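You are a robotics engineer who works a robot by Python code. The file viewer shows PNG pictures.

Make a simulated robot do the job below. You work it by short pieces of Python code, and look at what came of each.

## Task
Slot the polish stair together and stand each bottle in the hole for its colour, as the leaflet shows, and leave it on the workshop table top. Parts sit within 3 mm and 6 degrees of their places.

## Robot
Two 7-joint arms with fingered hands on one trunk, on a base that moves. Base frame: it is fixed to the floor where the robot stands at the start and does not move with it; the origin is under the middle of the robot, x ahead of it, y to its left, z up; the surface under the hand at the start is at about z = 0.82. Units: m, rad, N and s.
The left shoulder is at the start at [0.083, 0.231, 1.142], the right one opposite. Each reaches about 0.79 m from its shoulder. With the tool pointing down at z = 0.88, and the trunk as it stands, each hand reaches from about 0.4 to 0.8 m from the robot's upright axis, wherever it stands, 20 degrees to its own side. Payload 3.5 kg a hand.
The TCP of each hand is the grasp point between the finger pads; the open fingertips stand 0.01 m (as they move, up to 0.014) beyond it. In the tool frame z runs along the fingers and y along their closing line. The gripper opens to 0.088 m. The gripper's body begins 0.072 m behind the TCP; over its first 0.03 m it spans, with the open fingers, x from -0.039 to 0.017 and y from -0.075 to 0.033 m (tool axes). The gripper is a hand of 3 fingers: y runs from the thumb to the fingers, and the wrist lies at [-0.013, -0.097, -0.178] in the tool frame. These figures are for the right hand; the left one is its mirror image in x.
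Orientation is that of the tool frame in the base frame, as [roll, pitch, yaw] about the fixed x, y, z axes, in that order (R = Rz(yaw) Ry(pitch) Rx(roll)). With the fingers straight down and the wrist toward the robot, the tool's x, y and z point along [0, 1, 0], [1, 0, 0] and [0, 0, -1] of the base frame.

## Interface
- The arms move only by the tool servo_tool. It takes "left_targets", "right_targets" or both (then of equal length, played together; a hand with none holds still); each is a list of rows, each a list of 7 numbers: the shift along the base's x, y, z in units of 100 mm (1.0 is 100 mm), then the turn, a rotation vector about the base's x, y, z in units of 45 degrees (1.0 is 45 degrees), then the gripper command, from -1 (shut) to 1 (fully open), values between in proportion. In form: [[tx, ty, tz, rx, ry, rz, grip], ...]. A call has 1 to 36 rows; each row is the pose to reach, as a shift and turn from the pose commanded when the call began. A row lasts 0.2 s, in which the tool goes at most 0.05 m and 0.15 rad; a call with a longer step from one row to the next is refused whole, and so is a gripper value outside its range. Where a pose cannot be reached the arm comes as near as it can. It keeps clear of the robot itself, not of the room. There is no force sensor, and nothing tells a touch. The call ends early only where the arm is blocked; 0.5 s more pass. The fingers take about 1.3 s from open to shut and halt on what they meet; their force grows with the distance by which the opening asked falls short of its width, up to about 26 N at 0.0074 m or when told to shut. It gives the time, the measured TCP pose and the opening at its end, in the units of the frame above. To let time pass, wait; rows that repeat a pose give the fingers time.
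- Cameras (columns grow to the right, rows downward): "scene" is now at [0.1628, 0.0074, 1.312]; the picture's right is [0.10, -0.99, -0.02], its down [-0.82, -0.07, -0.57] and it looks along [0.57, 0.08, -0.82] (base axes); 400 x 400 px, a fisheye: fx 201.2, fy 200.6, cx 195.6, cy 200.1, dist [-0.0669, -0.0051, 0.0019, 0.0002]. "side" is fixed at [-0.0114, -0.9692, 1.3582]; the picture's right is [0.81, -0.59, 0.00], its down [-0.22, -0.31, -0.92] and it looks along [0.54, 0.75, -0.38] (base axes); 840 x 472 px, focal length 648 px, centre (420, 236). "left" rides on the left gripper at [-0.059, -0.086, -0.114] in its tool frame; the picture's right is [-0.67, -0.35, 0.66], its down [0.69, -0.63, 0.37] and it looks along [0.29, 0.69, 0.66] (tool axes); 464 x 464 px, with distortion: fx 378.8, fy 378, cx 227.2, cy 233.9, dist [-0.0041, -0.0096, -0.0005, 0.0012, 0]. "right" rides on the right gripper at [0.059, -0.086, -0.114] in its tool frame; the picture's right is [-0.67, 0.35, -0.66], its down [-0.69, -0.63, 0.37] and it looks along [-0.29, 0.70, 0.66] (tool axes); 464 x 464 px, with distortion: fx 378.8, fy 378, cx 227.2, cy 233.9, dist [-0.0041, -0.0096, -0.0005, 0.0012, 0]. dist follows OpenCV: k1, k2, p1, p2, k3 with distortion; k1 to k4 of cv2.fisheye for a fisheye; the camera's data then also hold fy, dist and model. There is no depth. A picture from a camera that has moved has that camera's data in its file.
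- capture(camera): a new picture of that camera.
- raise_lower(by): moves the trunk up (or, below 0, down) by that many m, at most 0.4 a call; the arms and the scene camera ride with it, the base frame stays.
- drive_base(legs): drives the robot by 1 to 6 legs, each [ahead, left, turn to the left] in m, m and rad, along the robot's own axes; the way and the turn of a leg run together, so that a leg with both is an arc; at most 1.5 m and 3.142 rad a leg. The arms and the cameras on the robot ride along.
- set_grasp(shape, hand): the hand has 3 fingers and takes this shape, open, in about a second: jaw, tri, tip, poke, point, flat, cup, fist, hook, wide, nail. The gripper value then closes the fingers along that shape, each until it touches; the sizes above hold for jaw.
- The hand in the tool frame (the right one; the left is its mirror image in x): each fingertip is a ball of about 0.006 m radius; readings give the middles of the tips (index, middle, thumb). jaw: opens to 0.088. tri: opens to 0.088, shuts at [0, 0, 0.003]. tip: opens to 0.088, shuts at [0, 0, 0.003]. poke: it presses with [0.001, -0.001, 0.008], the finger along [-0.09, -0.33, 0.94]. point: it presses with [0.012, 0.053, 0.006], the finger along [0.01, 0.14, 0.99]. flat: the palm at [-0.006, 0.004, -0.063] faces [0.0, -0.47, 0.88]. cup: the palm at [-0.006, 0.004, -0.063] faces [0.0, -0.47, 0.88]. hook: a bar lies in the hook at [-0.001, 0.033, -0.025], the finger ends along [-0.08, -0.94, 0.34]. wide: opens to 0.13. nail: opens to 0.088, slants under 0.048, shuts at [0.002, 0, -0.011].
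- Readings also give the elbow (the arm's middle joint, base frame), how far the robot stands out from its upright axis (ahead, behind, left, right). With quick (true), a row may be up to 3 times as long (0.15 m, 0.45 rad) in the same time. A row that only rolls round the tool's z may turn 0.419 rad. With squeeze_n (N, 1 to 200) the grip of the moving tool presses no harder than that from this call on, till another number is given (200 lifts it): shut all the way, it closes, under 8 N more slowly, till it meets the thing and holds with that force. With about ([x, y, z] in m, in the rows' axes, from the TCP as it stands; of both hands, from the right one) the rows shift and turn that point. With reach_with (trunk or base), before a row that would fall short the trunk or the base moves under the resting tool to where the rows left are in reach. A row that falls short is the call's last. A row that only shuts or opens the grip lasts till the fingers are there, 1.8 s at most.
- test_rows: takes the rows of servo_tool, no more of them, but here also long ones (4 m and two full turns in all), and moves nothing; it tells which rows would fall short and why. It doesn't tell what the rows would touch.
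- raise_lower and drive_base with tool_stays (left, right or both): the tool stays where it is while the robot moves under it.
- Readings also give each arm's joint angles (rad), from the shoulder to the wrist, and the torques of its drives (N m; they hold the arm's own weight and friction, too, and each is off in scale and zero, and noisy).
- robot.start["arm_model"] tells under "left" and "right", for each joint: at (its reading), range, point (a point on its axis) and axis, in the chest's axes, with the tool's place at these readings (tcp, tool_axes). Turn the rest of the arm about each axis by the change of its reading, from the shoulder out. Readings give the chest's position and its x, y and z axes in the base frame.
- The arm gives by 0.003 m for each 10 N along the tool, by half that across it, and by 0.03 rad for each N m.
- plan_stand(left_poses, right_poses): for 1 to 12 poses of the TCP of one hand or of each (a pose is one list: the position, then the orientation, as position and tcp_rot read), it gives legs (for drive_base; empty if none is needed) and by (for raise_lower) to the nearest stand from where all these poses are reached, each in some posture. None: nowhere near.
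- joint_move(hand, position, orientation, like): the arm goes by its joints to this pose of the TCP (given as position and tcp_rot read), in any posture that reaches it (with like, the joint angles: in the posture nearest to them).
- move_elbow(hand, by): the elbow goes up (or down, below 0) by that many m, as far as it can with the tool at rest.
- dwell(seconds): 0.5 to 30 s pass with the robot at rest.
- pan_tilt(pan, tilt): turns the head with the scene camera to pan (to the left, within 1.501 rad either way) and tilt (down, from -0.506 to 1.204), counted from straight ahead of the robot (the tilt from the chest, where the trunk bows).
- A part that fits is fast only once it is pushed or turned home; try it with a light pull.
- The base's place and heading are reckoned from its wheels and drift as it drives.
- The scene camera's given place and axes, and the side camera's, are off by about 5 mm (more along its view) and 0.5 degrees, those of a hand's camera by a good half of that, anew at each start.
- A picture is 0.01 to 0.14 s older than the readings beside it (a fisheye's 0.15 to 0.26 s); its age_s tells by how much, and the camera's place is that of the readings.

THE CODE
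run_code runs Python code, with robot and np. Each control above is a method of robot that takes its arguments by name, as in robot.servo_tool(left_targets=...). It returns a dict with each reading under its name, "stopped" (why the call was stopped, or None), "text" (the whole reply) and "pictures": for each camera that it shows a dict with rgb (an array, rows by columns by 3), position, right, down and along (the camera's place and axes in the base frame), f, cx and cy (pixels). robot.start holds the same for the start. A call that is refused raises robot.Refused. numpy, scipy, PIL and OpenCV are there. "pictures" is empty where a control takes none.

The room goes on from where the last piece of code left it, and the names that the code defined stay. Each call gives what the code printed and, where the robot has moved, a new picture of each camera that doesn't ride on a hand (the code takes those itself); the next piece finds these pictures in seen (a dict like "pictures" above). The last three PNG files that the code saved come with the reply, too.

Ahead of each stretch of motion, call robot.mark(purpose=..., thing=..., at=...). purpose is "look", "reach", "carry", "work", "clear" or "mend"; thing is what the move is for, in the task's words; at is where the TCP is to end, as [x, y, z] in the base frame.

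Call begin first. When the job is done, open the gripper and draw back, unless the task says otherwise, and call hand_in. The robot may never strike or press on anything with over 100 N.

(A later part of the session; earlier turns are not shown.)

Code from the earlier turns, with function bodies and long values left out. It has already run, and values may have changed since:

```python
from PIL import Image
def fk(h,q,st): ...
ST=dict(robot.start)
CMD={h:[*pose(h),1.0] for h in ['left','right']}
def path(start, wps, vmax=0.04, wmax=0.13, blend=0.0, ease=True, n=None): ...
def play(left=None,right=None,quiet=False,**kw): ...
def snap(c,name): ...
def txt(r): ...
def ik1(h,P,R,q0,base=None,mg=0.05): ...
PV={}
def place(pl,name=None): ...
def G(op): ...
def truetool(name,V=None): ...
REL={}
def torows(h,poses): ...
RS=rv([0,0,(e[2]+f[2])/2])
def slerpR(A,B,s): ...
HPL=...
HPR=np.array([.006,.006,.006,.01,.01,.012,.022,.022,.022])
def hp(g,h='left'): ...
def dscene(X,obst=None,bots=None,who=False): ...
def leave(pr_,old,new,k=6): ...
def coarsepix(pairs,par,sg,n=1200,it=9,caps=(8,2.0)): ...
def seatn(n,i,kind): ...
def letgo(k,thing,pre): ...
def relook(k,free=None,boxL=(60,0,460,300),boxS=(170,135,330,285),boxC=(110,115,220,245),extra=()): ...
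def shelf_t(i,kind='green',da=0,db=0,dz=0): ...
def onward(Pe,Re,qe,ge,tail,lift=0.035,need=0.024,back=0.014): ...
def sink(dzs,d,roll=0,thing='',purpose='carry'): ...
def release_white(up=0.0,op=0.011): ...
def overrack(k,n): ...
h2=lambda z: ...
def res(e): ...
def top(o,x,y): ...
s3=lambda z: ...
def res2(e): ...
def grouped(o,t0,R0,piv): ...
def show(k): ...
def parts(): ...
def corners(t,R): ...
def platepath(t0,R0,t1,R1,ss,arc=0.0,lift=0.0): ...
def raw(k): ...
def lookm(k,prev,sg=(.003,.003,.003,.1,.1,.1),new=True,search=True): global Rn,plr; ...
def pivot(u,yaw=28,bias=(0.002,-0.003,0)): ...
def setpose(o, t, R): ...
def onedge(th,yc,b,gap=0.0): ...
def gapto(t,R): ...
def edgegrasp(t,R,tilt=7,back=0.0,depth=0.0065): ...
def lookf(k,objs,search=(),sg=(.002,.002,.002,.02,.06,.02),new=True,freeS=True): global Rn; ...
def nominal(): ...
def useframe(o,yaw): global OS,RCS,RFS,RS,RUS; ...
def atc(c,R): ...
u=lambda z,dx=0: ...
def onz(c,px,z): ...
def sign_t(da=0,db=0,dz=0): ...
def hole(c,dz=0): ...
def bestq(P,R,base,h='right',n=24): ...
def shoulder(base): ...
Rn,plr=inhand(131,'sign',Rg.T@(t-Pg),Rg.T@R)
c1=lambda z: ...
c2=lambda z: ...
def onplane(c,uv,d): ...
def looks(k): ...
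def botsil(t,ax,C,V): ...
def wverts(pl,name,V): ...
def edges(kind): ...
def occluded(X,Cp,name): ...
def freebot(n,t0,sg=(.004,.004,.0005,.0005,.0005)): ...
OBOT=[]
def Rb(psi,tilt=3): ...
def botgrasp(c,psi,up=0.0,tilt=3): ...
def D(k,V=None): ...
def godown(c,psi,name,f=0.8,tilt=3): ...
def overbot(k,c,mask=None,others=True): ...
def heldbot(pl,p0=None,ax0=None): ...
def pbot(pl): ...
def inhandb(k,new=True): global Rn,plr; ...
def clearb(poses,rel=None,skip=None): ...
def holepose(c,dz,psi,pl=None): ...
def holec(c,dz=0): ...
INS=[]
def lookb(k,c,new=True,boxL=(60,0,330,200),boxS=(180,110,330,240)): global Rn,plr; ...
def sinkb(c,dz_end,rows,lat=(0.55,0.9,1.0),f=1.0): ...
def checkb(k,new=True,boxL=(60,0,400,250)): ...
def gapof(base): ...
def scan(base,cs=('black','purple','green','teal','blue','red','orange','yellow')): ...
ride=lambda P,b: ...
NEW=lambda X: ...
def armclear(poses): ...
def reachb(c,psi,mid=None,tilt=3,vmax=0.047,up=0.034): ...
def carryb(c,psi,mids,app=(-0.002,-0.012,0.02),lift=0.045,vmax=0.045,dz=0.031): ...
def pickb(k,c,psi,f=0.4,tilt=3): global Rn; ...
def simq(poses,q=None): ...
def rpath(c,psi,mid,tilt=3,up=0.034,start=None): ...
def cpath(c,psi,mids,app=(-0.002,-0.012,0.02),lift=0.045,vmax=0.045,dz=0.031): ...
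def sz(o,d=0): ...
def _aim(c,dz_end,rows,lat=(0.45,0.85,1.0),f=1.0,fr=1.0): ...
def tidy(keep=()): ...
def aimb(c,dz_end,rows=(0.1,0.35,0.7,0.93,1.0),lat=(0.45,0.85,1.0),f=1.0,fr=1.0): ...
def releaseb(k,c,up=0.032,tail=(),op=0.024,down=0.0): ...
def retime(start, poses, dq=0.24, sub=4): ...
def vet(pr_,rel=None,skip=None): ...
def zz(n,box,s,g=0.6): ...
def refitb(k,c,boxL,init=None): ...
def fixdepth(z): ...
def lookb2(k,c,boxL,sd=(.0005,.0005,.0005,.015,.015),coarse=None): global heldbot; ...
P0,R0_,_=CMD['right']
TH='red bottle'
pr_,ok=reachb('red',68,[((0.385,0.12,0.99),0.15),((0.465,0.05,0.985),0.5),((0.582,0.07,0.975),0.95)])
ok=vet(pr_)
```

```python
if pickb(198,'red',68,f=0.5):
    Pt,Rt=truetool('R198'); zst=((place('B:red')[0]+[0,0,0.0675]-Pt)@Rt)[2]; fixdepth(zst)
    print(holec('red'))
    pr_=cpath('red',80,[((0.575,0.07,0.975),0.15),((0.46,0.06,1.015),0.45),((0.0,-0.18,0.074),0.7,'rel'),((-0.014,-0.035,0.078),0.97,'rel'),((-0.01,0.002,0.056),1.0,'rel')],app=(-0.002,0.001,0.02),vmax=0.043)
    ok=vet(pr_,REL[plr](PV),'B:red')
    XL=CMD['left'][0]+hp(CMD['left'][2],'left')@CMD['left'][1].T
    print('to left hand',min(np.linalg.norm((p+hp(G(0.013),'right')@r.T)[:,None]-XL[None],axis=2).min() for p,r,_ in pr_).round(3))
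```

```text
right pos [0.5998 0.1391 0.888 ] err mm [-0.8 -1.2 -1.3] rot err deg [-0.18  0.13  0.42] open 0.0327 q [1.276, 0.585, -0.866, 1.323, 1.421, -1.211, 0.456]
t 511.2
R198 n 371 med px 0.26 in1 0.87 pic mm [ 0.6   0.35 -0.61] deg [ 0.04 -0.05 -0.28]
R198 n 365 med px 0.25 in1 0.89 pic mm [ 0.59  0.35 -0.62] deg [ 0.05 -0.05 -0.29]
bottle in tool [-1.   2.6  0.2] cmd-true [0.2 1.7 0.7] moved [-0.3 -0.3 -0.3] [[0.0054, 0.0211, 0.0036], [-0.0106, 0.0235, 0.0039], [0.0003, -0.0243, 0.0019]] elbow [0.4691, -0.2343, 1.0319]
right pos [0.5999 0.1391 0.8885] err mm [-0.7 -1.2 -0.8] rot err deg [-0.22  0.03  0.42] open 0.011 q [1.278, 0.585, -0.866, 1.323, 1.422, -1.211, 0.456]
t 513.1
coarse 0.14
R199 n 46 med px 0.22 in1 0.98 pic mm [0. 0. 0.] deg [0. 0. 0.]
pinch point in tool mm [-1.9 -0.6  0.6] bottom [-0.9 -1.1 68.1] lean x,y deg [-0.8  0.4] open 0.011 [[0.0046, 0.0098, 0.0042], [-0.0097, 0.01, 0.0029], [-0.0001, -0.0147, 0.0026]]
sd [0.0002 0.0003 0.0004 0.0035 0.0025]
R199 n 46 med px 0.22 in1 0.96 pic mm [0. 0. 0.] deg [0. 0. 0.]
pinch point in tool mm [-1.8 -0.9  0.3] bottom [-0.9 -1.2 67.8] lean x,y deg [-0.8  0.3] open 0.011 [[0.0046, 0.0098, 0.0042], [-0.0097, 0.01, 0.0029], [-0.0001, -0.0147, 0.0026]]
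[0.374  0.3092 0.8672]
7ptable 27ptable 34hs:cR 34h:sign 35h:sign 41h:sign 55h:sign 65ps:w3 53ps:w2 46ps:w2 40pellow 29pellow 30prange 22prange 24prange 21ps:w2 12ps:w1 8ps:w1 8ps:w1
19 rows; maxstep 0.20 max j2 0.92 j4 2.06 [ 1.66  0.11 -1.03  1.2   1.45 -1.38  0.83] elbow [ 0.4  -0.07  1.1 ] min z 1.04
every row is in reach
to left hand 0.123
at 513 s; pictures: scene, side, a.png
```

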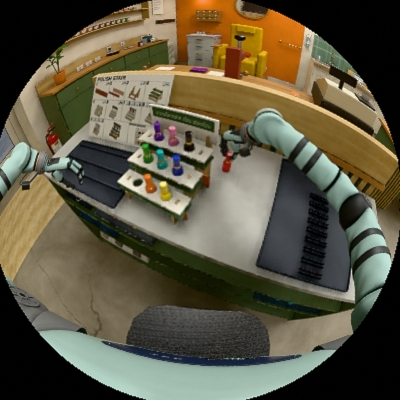

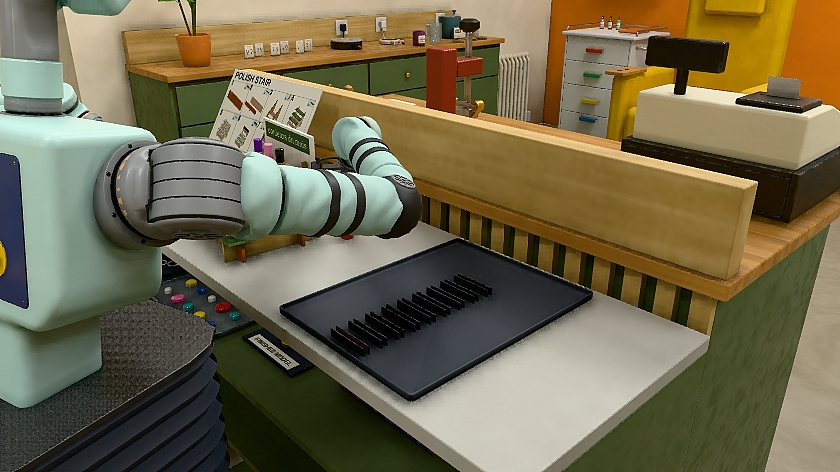

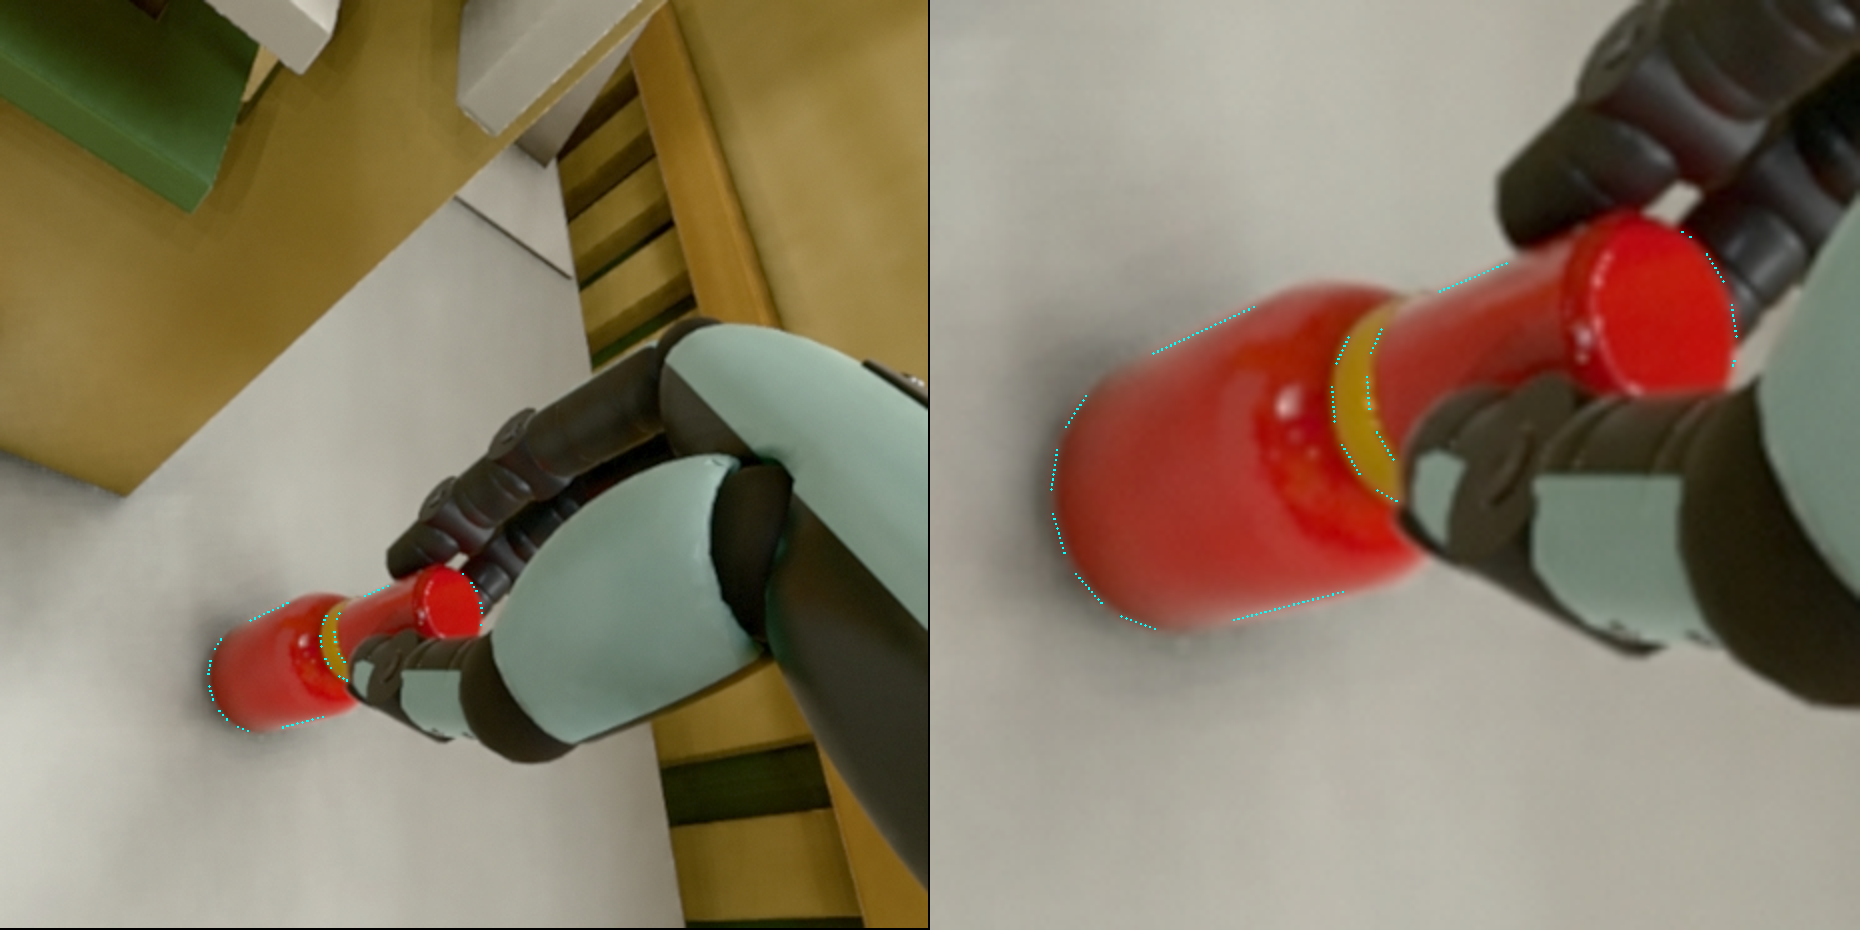

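```python
assert ok
robot.mark(purpose='carry',thing=TH,at=[float(x) for x in pr_[-1][0]])
play(right=pr_); OBOT.remove('B:red')
lookb2(200,'red',(165,70,325,190),sd=(.0015,.001,.0006,.05,.05),coarse=(.001,.0006,.0003,.03,.04))
```

```text
right pos [0.373  0.3081 0.9661] err mm [ 0.6 -2.3  0.1] rot err deg [0.03 0.13 0.21] open 0.0095 q [1.665, 0.119, -1.042, 1.23, 1.457, -1.384, 0.853]
t 517.4
R200 n 37 med px 0.37 in1 0.84 pic mm [-0.5 -0.3  0. ] deg [ 0.06 -0.06  0.06]
L200 n 894 med px 0.25 in1 0.91 pic mm [ 0.2   0.21 -1.08] deg [ 0.06 -0.1   0.14]
search 0.36
R200 n 823 med px 0.20 in1 0.95 pic mm [-0.7  -0.09 -0.03] deg [-0.13 -0.13 -0.01]
L200 n 906 med px 0.24 in1 0.92 pic mm [ 0.11  0.24 -1.1 ] deg [ 0.06 -0.11  0.15]
pinch point in tool mm [-2.5  0.3 -0.5] bottom [-3.1 -2.1 67. ] lean x,y deg [0.6 2.1] open 0.0095 [[0.0056, 0.0091, 0.0044], [-0.0097, 0.01, 0.0029], [0.0, -0.013, 0.002]]
BOTTOM off (a,b,h) [ 2.64 -2.81 31.75] lean (a,b) deg [-0.9   1.81] cmd-true [-0.7  1.7  0.1] elbow [0.4088, -0.0713, 1.0981]
at 517 s; pictures: scene, side, a.png
```

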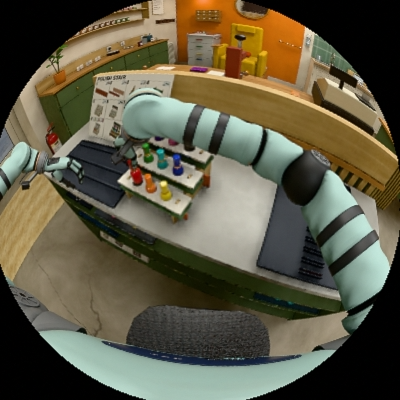

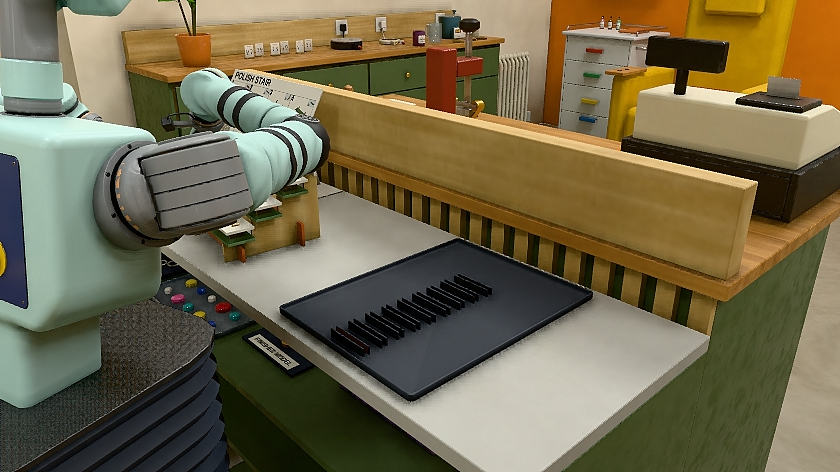

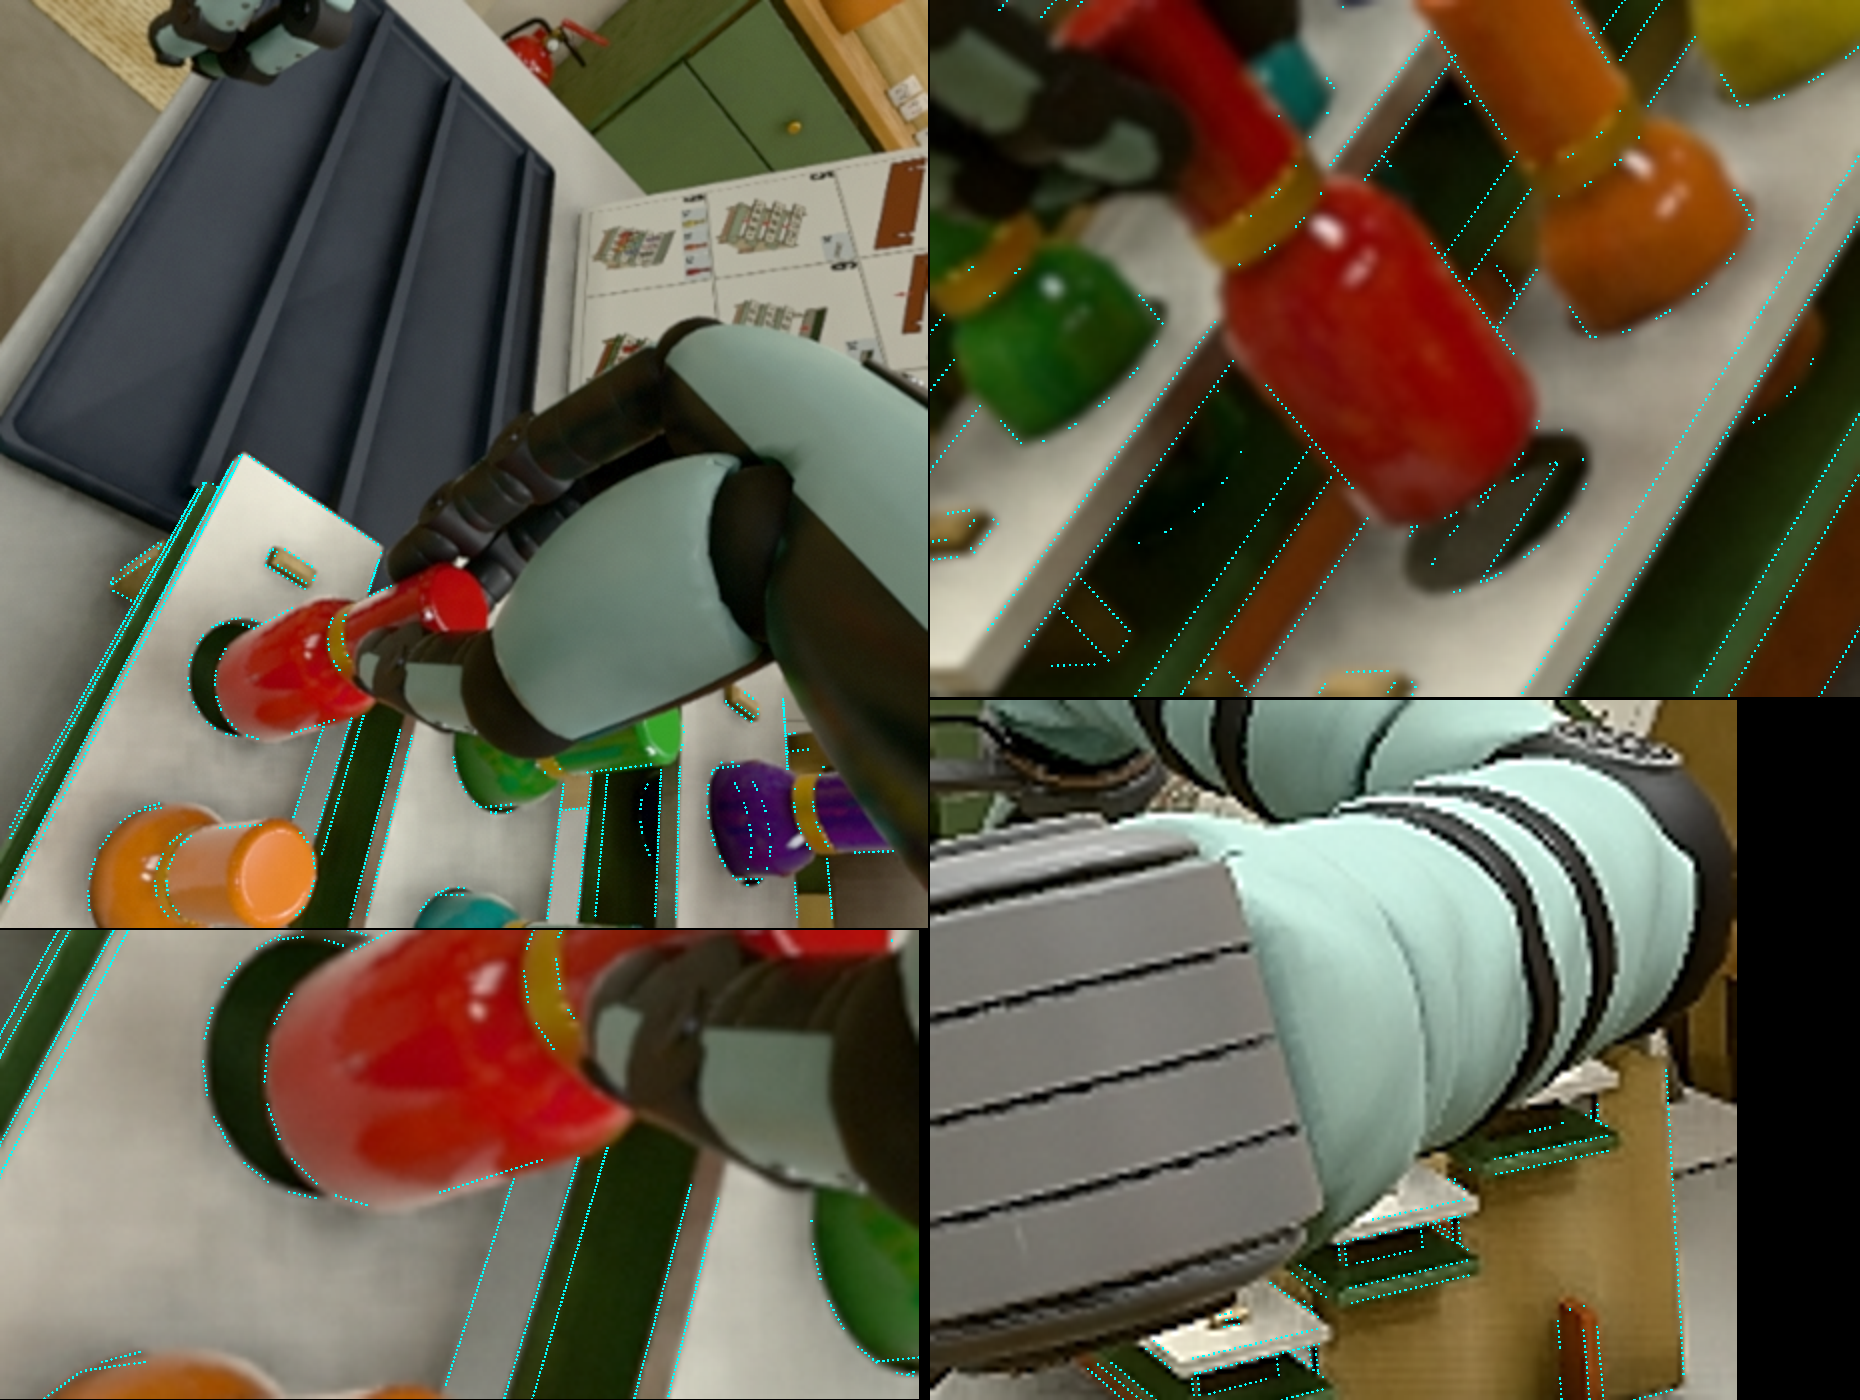

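```python
aimb('red',0.0225,rows=(0.08,0.3,0.7,1.0),f=0.85,fr=1.0)
lookb2(201,'red',(165,70,325,190))
```

```text
tcp shift [-1.2  0.2 -9.2]
8ps:w1 6ps:w1 2ps:w1 0ps:w1 0ps:w1
right pos [0.3712 0.3103 0.9549] err mm [-0.  -0.4 -1.9] rot err deg [ 0.1  -0.2   0.15] open 0.0095 q [1.628, 0.124, -1.049, 1.258, 1.408, -1.339, 0.857]
t 518.5
R201 n 35 med px 0.20 in1 0.89 pic mm [-0.5 -0.3  0. ] deg [ 0.06 -0.06  0.06]
L201 n 859 med px 0.24 in1 0.91 pic mm [ 0.12 -0.2  -1.35] deg [ 0.13 -0.11  0.15]
search 0.34
R201 n 860 med px 0.20 in1 0.95 pic mm [-1.58  0.08 -0.75] deg [-0.13 -0.    0.02]
L201 n 874 med px 0.23 in1 0.92 pic mm [ 0.11 -0.17 -1.35] deg [ 0.13 -0.11  0.16]
pinch point in tool mm [-2.3  0.2 -0.5] bottom [-3.4 -1.7 67. ] lean x,y deg [0.9 1.6] open 0.0095 [[0.0056, 0.0091, 0.0044], [-0.0097, 0.01, 0.0029], [0.0, -0.013, 0.002]]
BOTTOM off (a,b,h) [ 0.65  0.33 20.91] lean (a,b) deg [-0.77 -0.21] cmd-true [-0.2  1.1  1.7] elbow [0.4118, -0.0744, 1.0861]
at 519 s; pictures: scene, side, a.png
```

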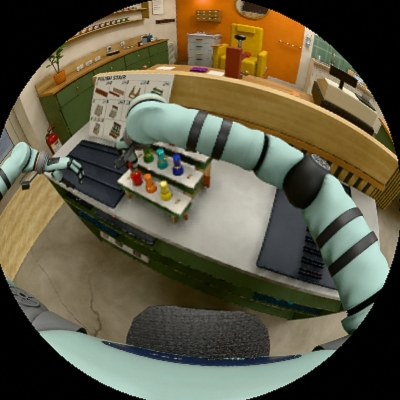

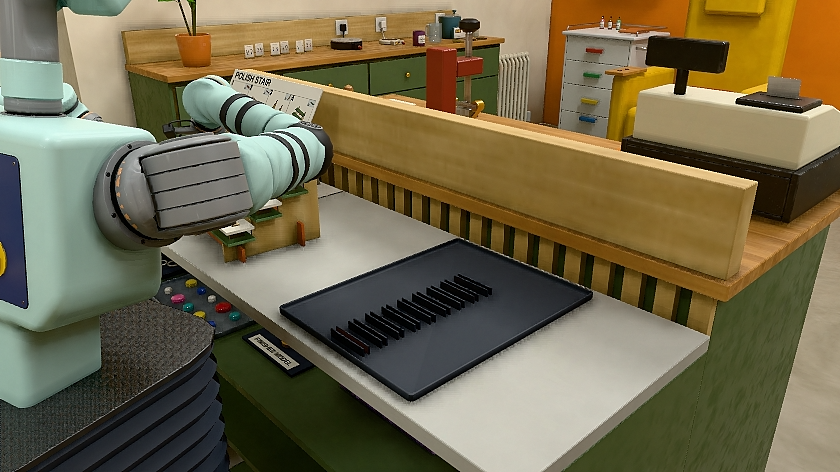

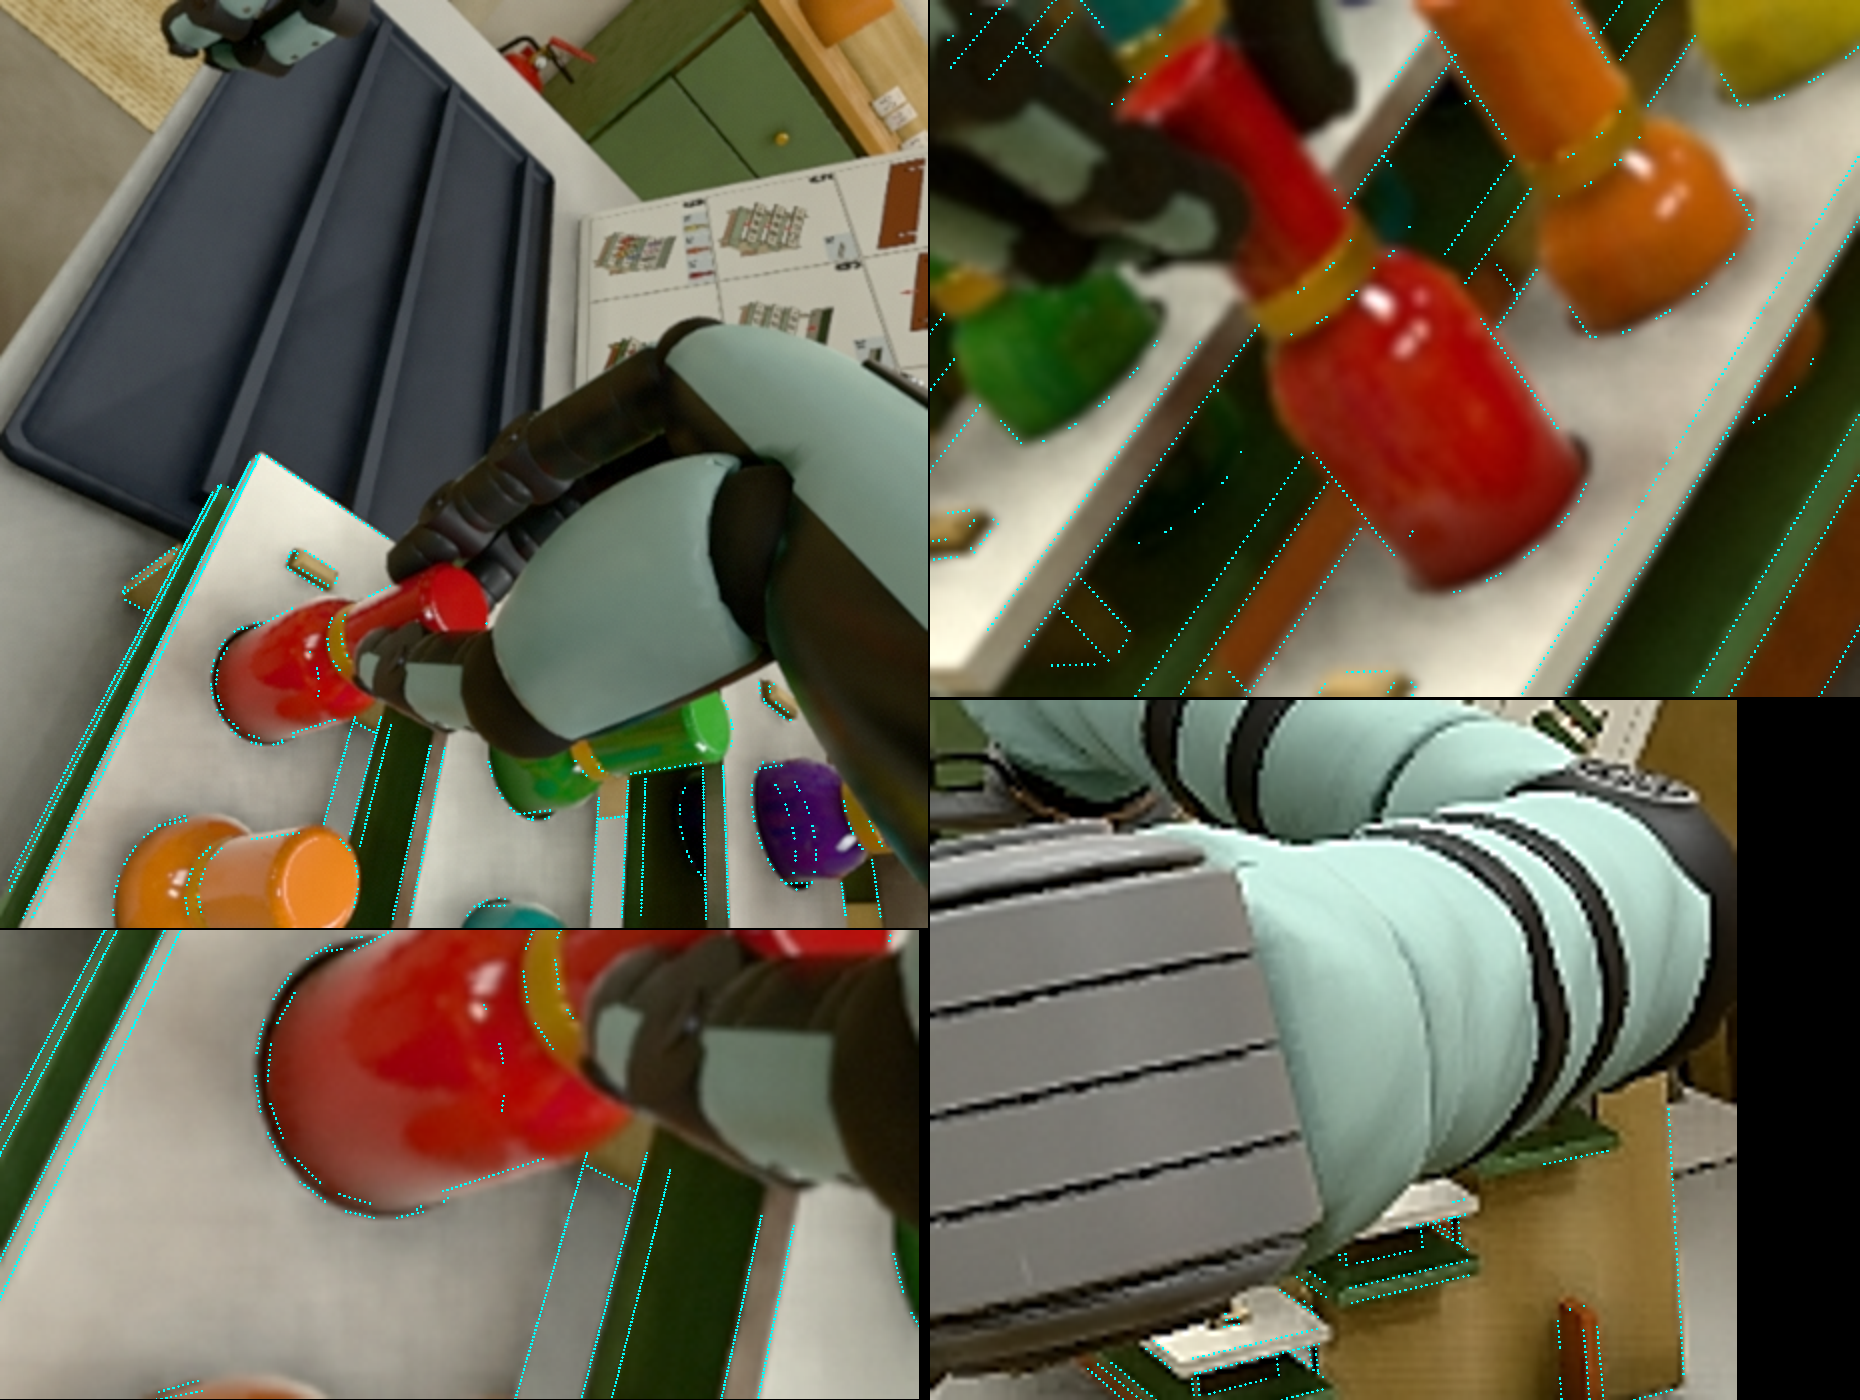

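```python
sinkb('red',-0.0006,(0.12,0.4,0.72,0.93,1.0),lat=(0.9,1.0),f=0.5)
lookb2(202,'red',(165,70,325,190))
P0,R0_,_=CMD['right']; g=G(0.024)
Pend=np.array([0.375,0.03,1.07]); Rend=Rb(66,12)
tail=[(P0+RS@[-0.012,-0.014,0.056],R0_,g,0.025),(P0+RS@[-0.03,-0.09,0.105],slerpR(R0_,Rend,0.2),0.0),(Pend,Rend,1.0)]
pr_=[(P0,R0_,g)]+path((P0,R0_,g),[(P0+[0,0,0.032],R0_,g,0.012)]+tail,blend=0.7); ok=vet(pr_)
```

```text
right pos [0.3714 0.3093 0.9342] err mm [ 0.4 -1.2 -1.1] rot err deg [-0.02 -0.24  0.15] open 0.0102 q [1.592, 0.112, -1.068, 1.25, 1.367, -1.304, 0.843]
t 519.9
R202 n 24 med px 0.35 in1 0.83 pic mm [-0.5 -0.3  0. ] deg [ 0.06 -0.06  0.06]
L202 n 781 med px 0.24 in1 0.90 pic mm [ 0.2  -0.01 -1.31] deg [ 0.11 -0.1   0.17]
search 0.28
R202 n 897 med px 0.22 in1 0.95 pic mm [-0.5   0.95  0.16] deg [-0.23 -0.01  0.02]
L202 n 781 med px 0.23 in1 0.92 pic mm [ 0.12 -0.   -1.3 ] deg [ 0.11 -0.11  0.17]
pinch point in tool mm [-2.4 -0.  -0.4] bottom [-3.9 -2.  67.1] lean x,y deg [1.3 1.7] open 0.0102 [[0.0047, 0.0088, 0.0023], [-0.0097, 0.01, 0.0029], [0.0, -0.013, 0.002]]
BOTTOM off (a,b,h) [1.01 0.62 0.38] lean (a,b) deg [-1.08 -0.02] cmd-true [-0.4  0.2  0.6] elbow [0.4066, -0.0756, 1.0789]
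17hrange 19hrange 19hrange 23hrange 31hrange 45hrange 65hrange 79h:teal 85h:blue 88h:blue 102h:blue 125h:blue 142hs:w3 148hs:w3
14 rows; maxstep 0.17 max j2 1.05 j4 2.46 [ 1.51  1.05 -0.79  2.46  1.65 -1.62  1.55] elbow [ 0.48 -0.33  1.15] min z 1.08
every row is in reach
at 520 s; pictures: scene, side, a.png
```

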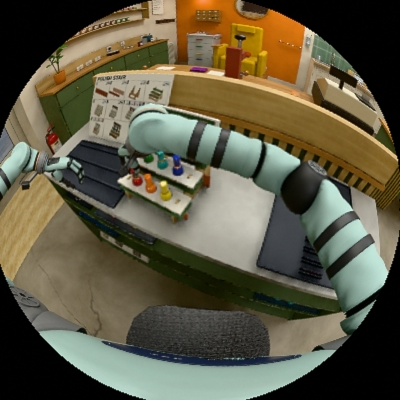

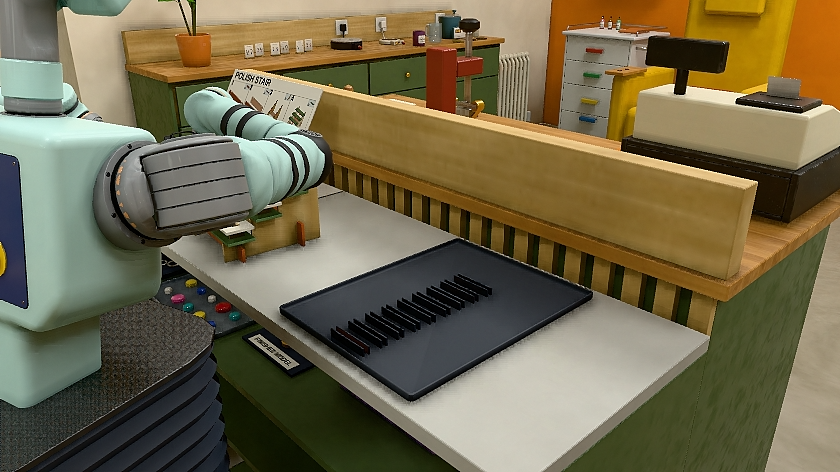

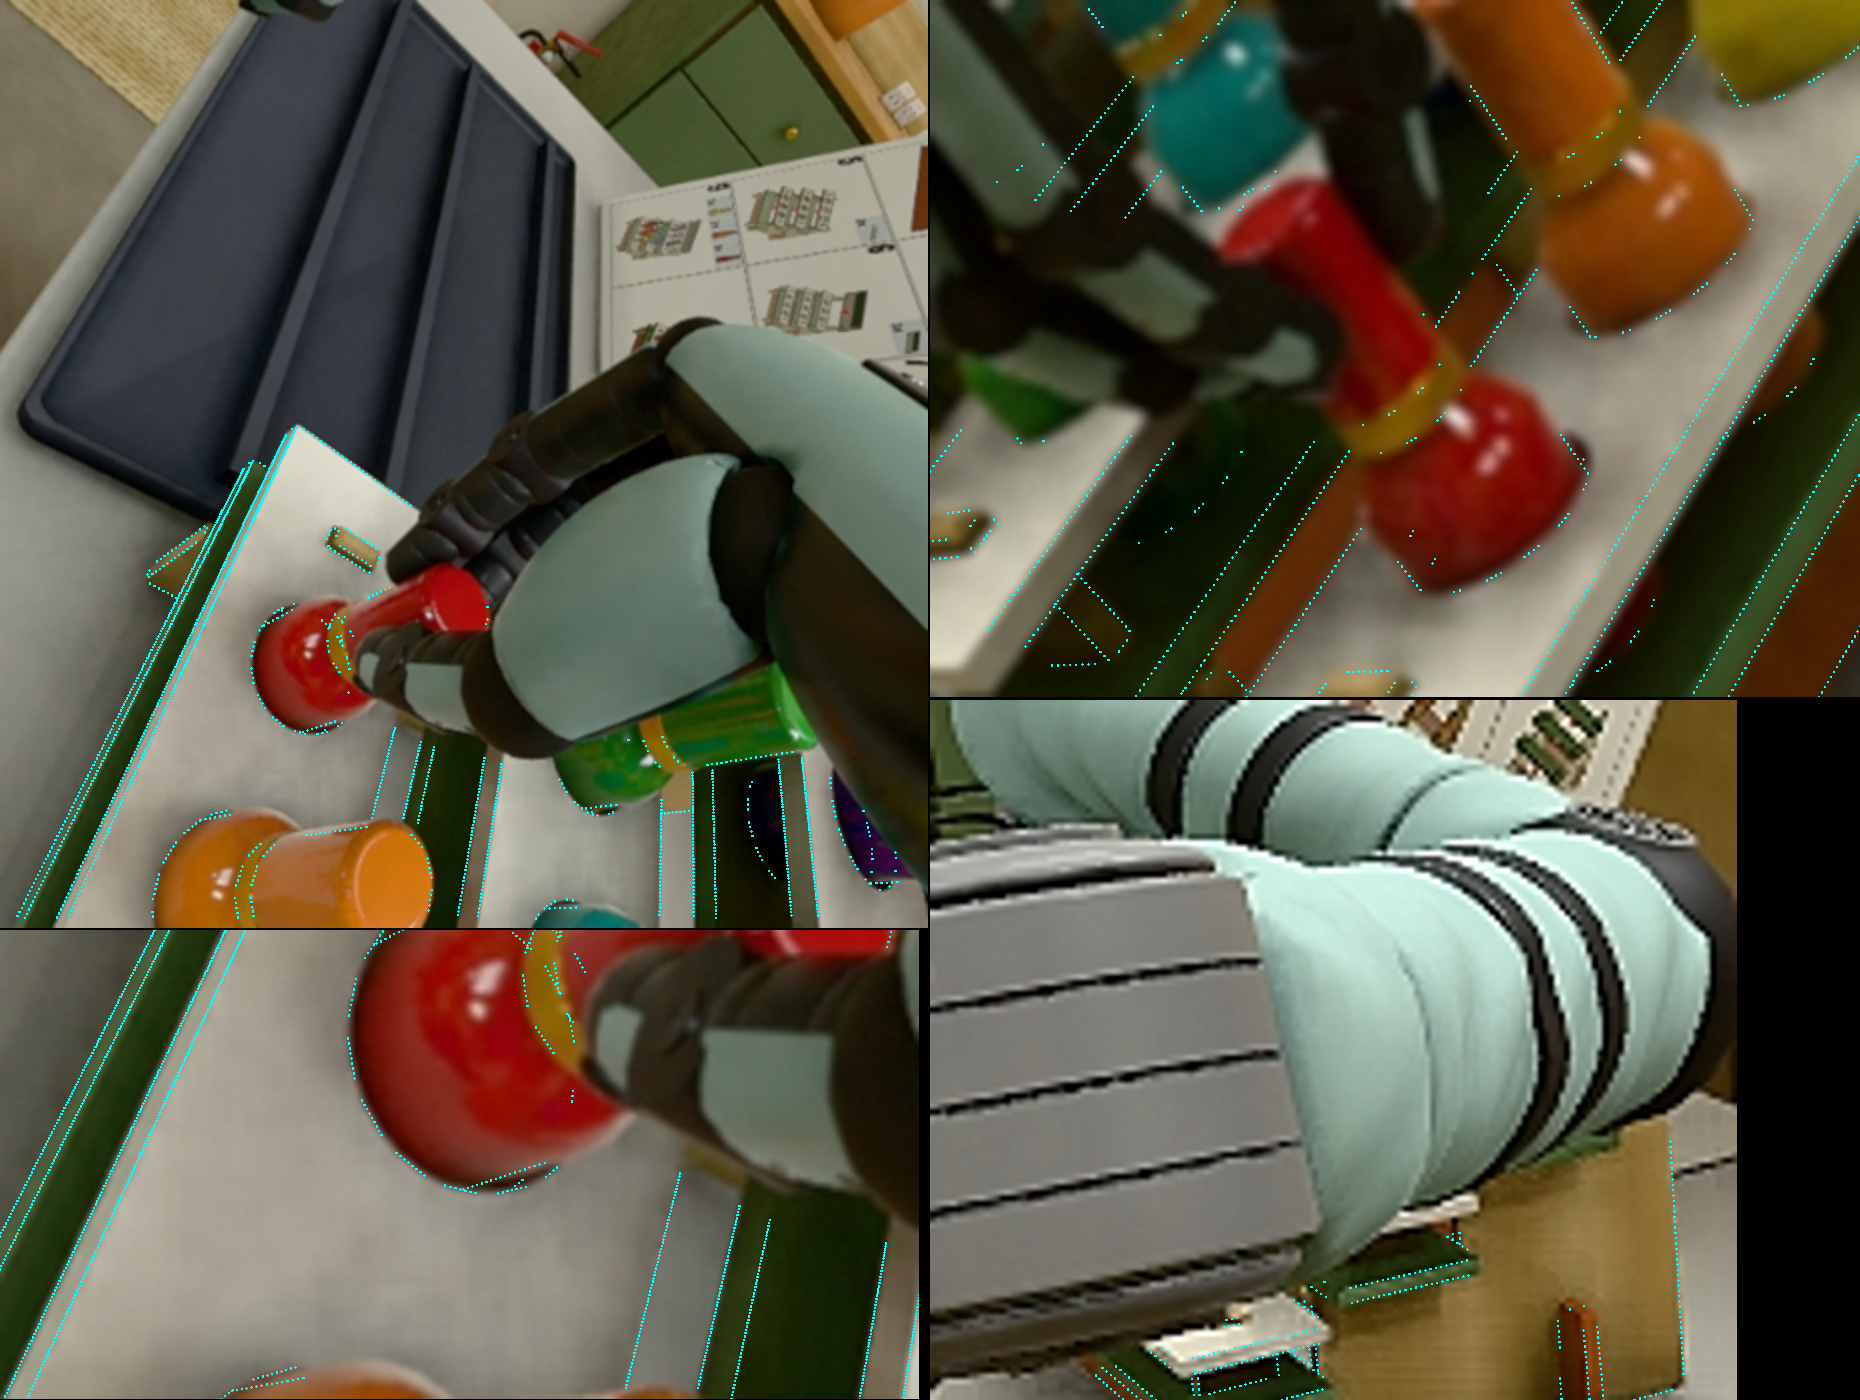

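```python
P0,R0_,_=CMD['right']; g=G(0.024)
Pend=np.array([0.43,0.0,1.04]); Rend=Rb(82,6)
tail=[(P0+RS@[-0.008,-0.014,0.056],R0_,g,0.025),(P0+RS@[-0.008,-0.11,0.095],slerpR(R0_,Rend,0.3),0.0),(Pend,Rend,1.0)]
freebot('I:red',holec('red'),(.002,.002,.002,.02,.02))
pr_=[(P0,R0_,g)]+path((P0,R0_,g),[(P0+[0,0,0.032],R0_,g,0.012)]+tail,blend=0.7); pr_+=[pr_[-1]]; ok=vet(pr_)
PL0,RL0,gl=CMD['left']; print(PL0,gl,ST['left_joint angles'])
pl_=[(PL0,RL0,gl)]*4+path(CMD['left'],[(PL0+[-0.045,0.05,0.06],RL0,1.0,0.012)],n=len(pr_)-6); pl_+=[pl_[-1]]*(len(pr_)-len(pl_))
r=robot.test_rows(left_targets=torows('left',pl_),right_targets=torows('right',pr_)); print(txt(r),len(pl_),len(pr_))
for p,r_,g_ in (pl_[0],pl_[len(pl_)//2],pl_[-1]):
    X=p+hp(g_,'left')@r_.T; ds={k:(v-HPL).min() for k,v in dscene(X,bots=OBOT).items()}; k=min(ds,key=ds.get); print(k,round(ds[k],3),X.min(0).round(2),X.max(0).round(2))
```

```text
17hrange 19hrange 19hrange 23hrange 30hrange 41hrange 51h:teal 57h:teal 60h:blue 60h:blue 73h:blue 88hs:w3 100hs:w3 118hs:w3 125hs:w3 125hs:w3
16 rows; maxstep 0.17 max j2 1.14 j4 2.27 [ 1.24  1.14 -0.63  2.27  1.87 -1.42  0.8 ] elbow [ 0.46 -0.38  1.11] min z 1.08
every row is in reach
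[0.2517 0.442  0.94  ] -0.5909090909090909 [0.363, 1.642, -0.314, 1.655, 2.819, -1.244, -0.752]
every row is in reach 16 16
Traceback (most recent call last):
  File "code345", line 10, in <module>
    X=p+hp(g_,'left')@r_.T; ds={k:(v-HPL).min() for k,v in dscene(X,bots=OBOT).items()}; k=min(ds,key=ds.get); print(k,round(ds[k],3),X.min(0).round(2),X.max(0).round(2))
                                   ~^~~~
ValueError: operands could not be broadcast together with shapes (9,) (9,3)
at 520 s; pictures: scene, side
```

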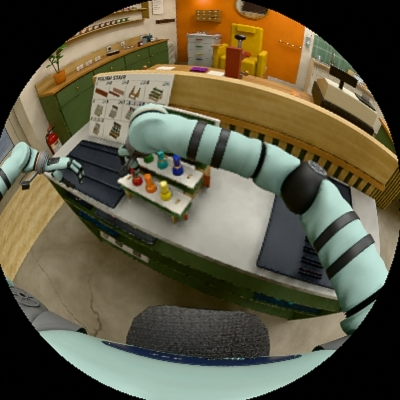

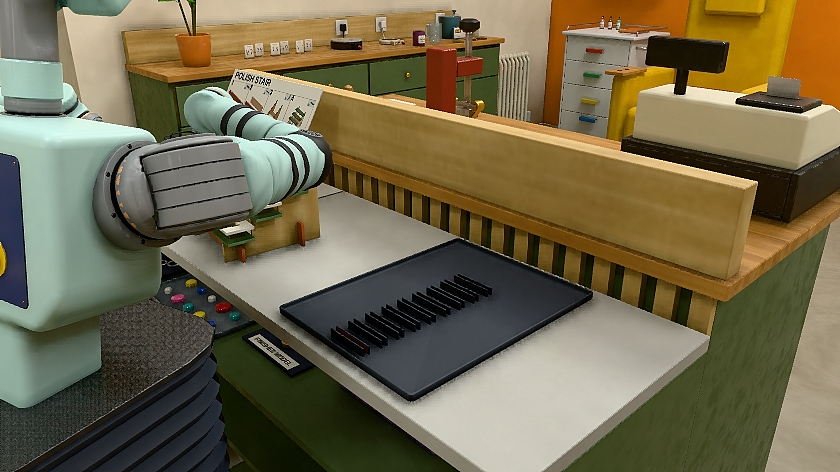

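```python
q=np.array(ST['left_joint angles'])
for i,(p,r_,g_) in enumerate(pl_):
    q,e_=ik1('left',p,r_,q,mg=0.02)
    if i in(0,8,15):
        X=p+hp(g_,'left')@r_.T; ds={k:(v-HPR).min() for k,v in dscene(X,bots=OBOT).items()}; k=min(ds,key=ds.get); print(k,round(ds[k],3),X.min(0).round(2),X.max(0).round(2),q.round(2),fk('left',q,ST)[2][3].round(2),round(float(e_),4))
print(ST['left_elbow'])
```

```text
s:w1 0.109 [0.13 0.42 0.94] [0.29 0.48 1.05] [ 0.39  1.62 -0.33  1.64  2.8  -1.26 -0.73] [-0.1   0.45  1.13] 0.0
s:w1 0.14 [0.11 0.44 0.96] [0.27 0.5  1.08] [ 0.25  1.61 -0.08  1.56  2.84 -1.46 -0.64] [-0.11  0.44  1.12] 0.0001
s:w1 0.174 [0.08 0.46 0.99] [0.26 0.53 1.11] [ 0.22  1.52  0.15  1.47  2.84 -1.73 -0.47] [-0.12  0.44  1.1 ] 0.0
[-0.1034, 0.4443, 1.1309]
at 520 s; pictures: none, as the robot has not moved
```

```python
robot.mark(purpose='clear',thing='red bottle',at=[float(x) for x in pr_[-1][0]])
play(left=pl_,right=pr_)
INS.append('I:red'); OBOT.append('I:red'); tidy()
for c_,n in(('right','R203'),('left','L203'),('side','S203'),('scene','C203')): snap(c_,n)
im=Image.new('RGB',(1860,1860))
im.paste(zz('R203',(0,0,464,464),2,0.85),(0,0)); im.paste(zz('L203',(0,0,464,464),2,0.85),(930,0)); im.paste(zz('C203',(85,65,240,235),5.4,0.9),(0,930)); im.paste(zz('S203',(190,100,350,270),5.4,0.9),(930,930)); im.save('a.png')
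```

```text
left pos [0.2066 0.492  0.9999] err mm [-0.1  0.  -0.1] rot err deg [ 0.01 -0.15 -0.03] open 0.0866 q [0.173, 1.548, 0.161, 1.471, 2.873, -1.707, -0.504]
right pos [ 0.4289 -0.0012  1.04  ] err mm [-1.1 -1.2  0. ] rot err deg [0.06 0.05 0.23] open 0.0868 q [1.255, 1.147, -0.63, 2.276, 1.876, -1.436, 0.815]
t 525.0
at 525 s; pictures: scene, side, a.png
```

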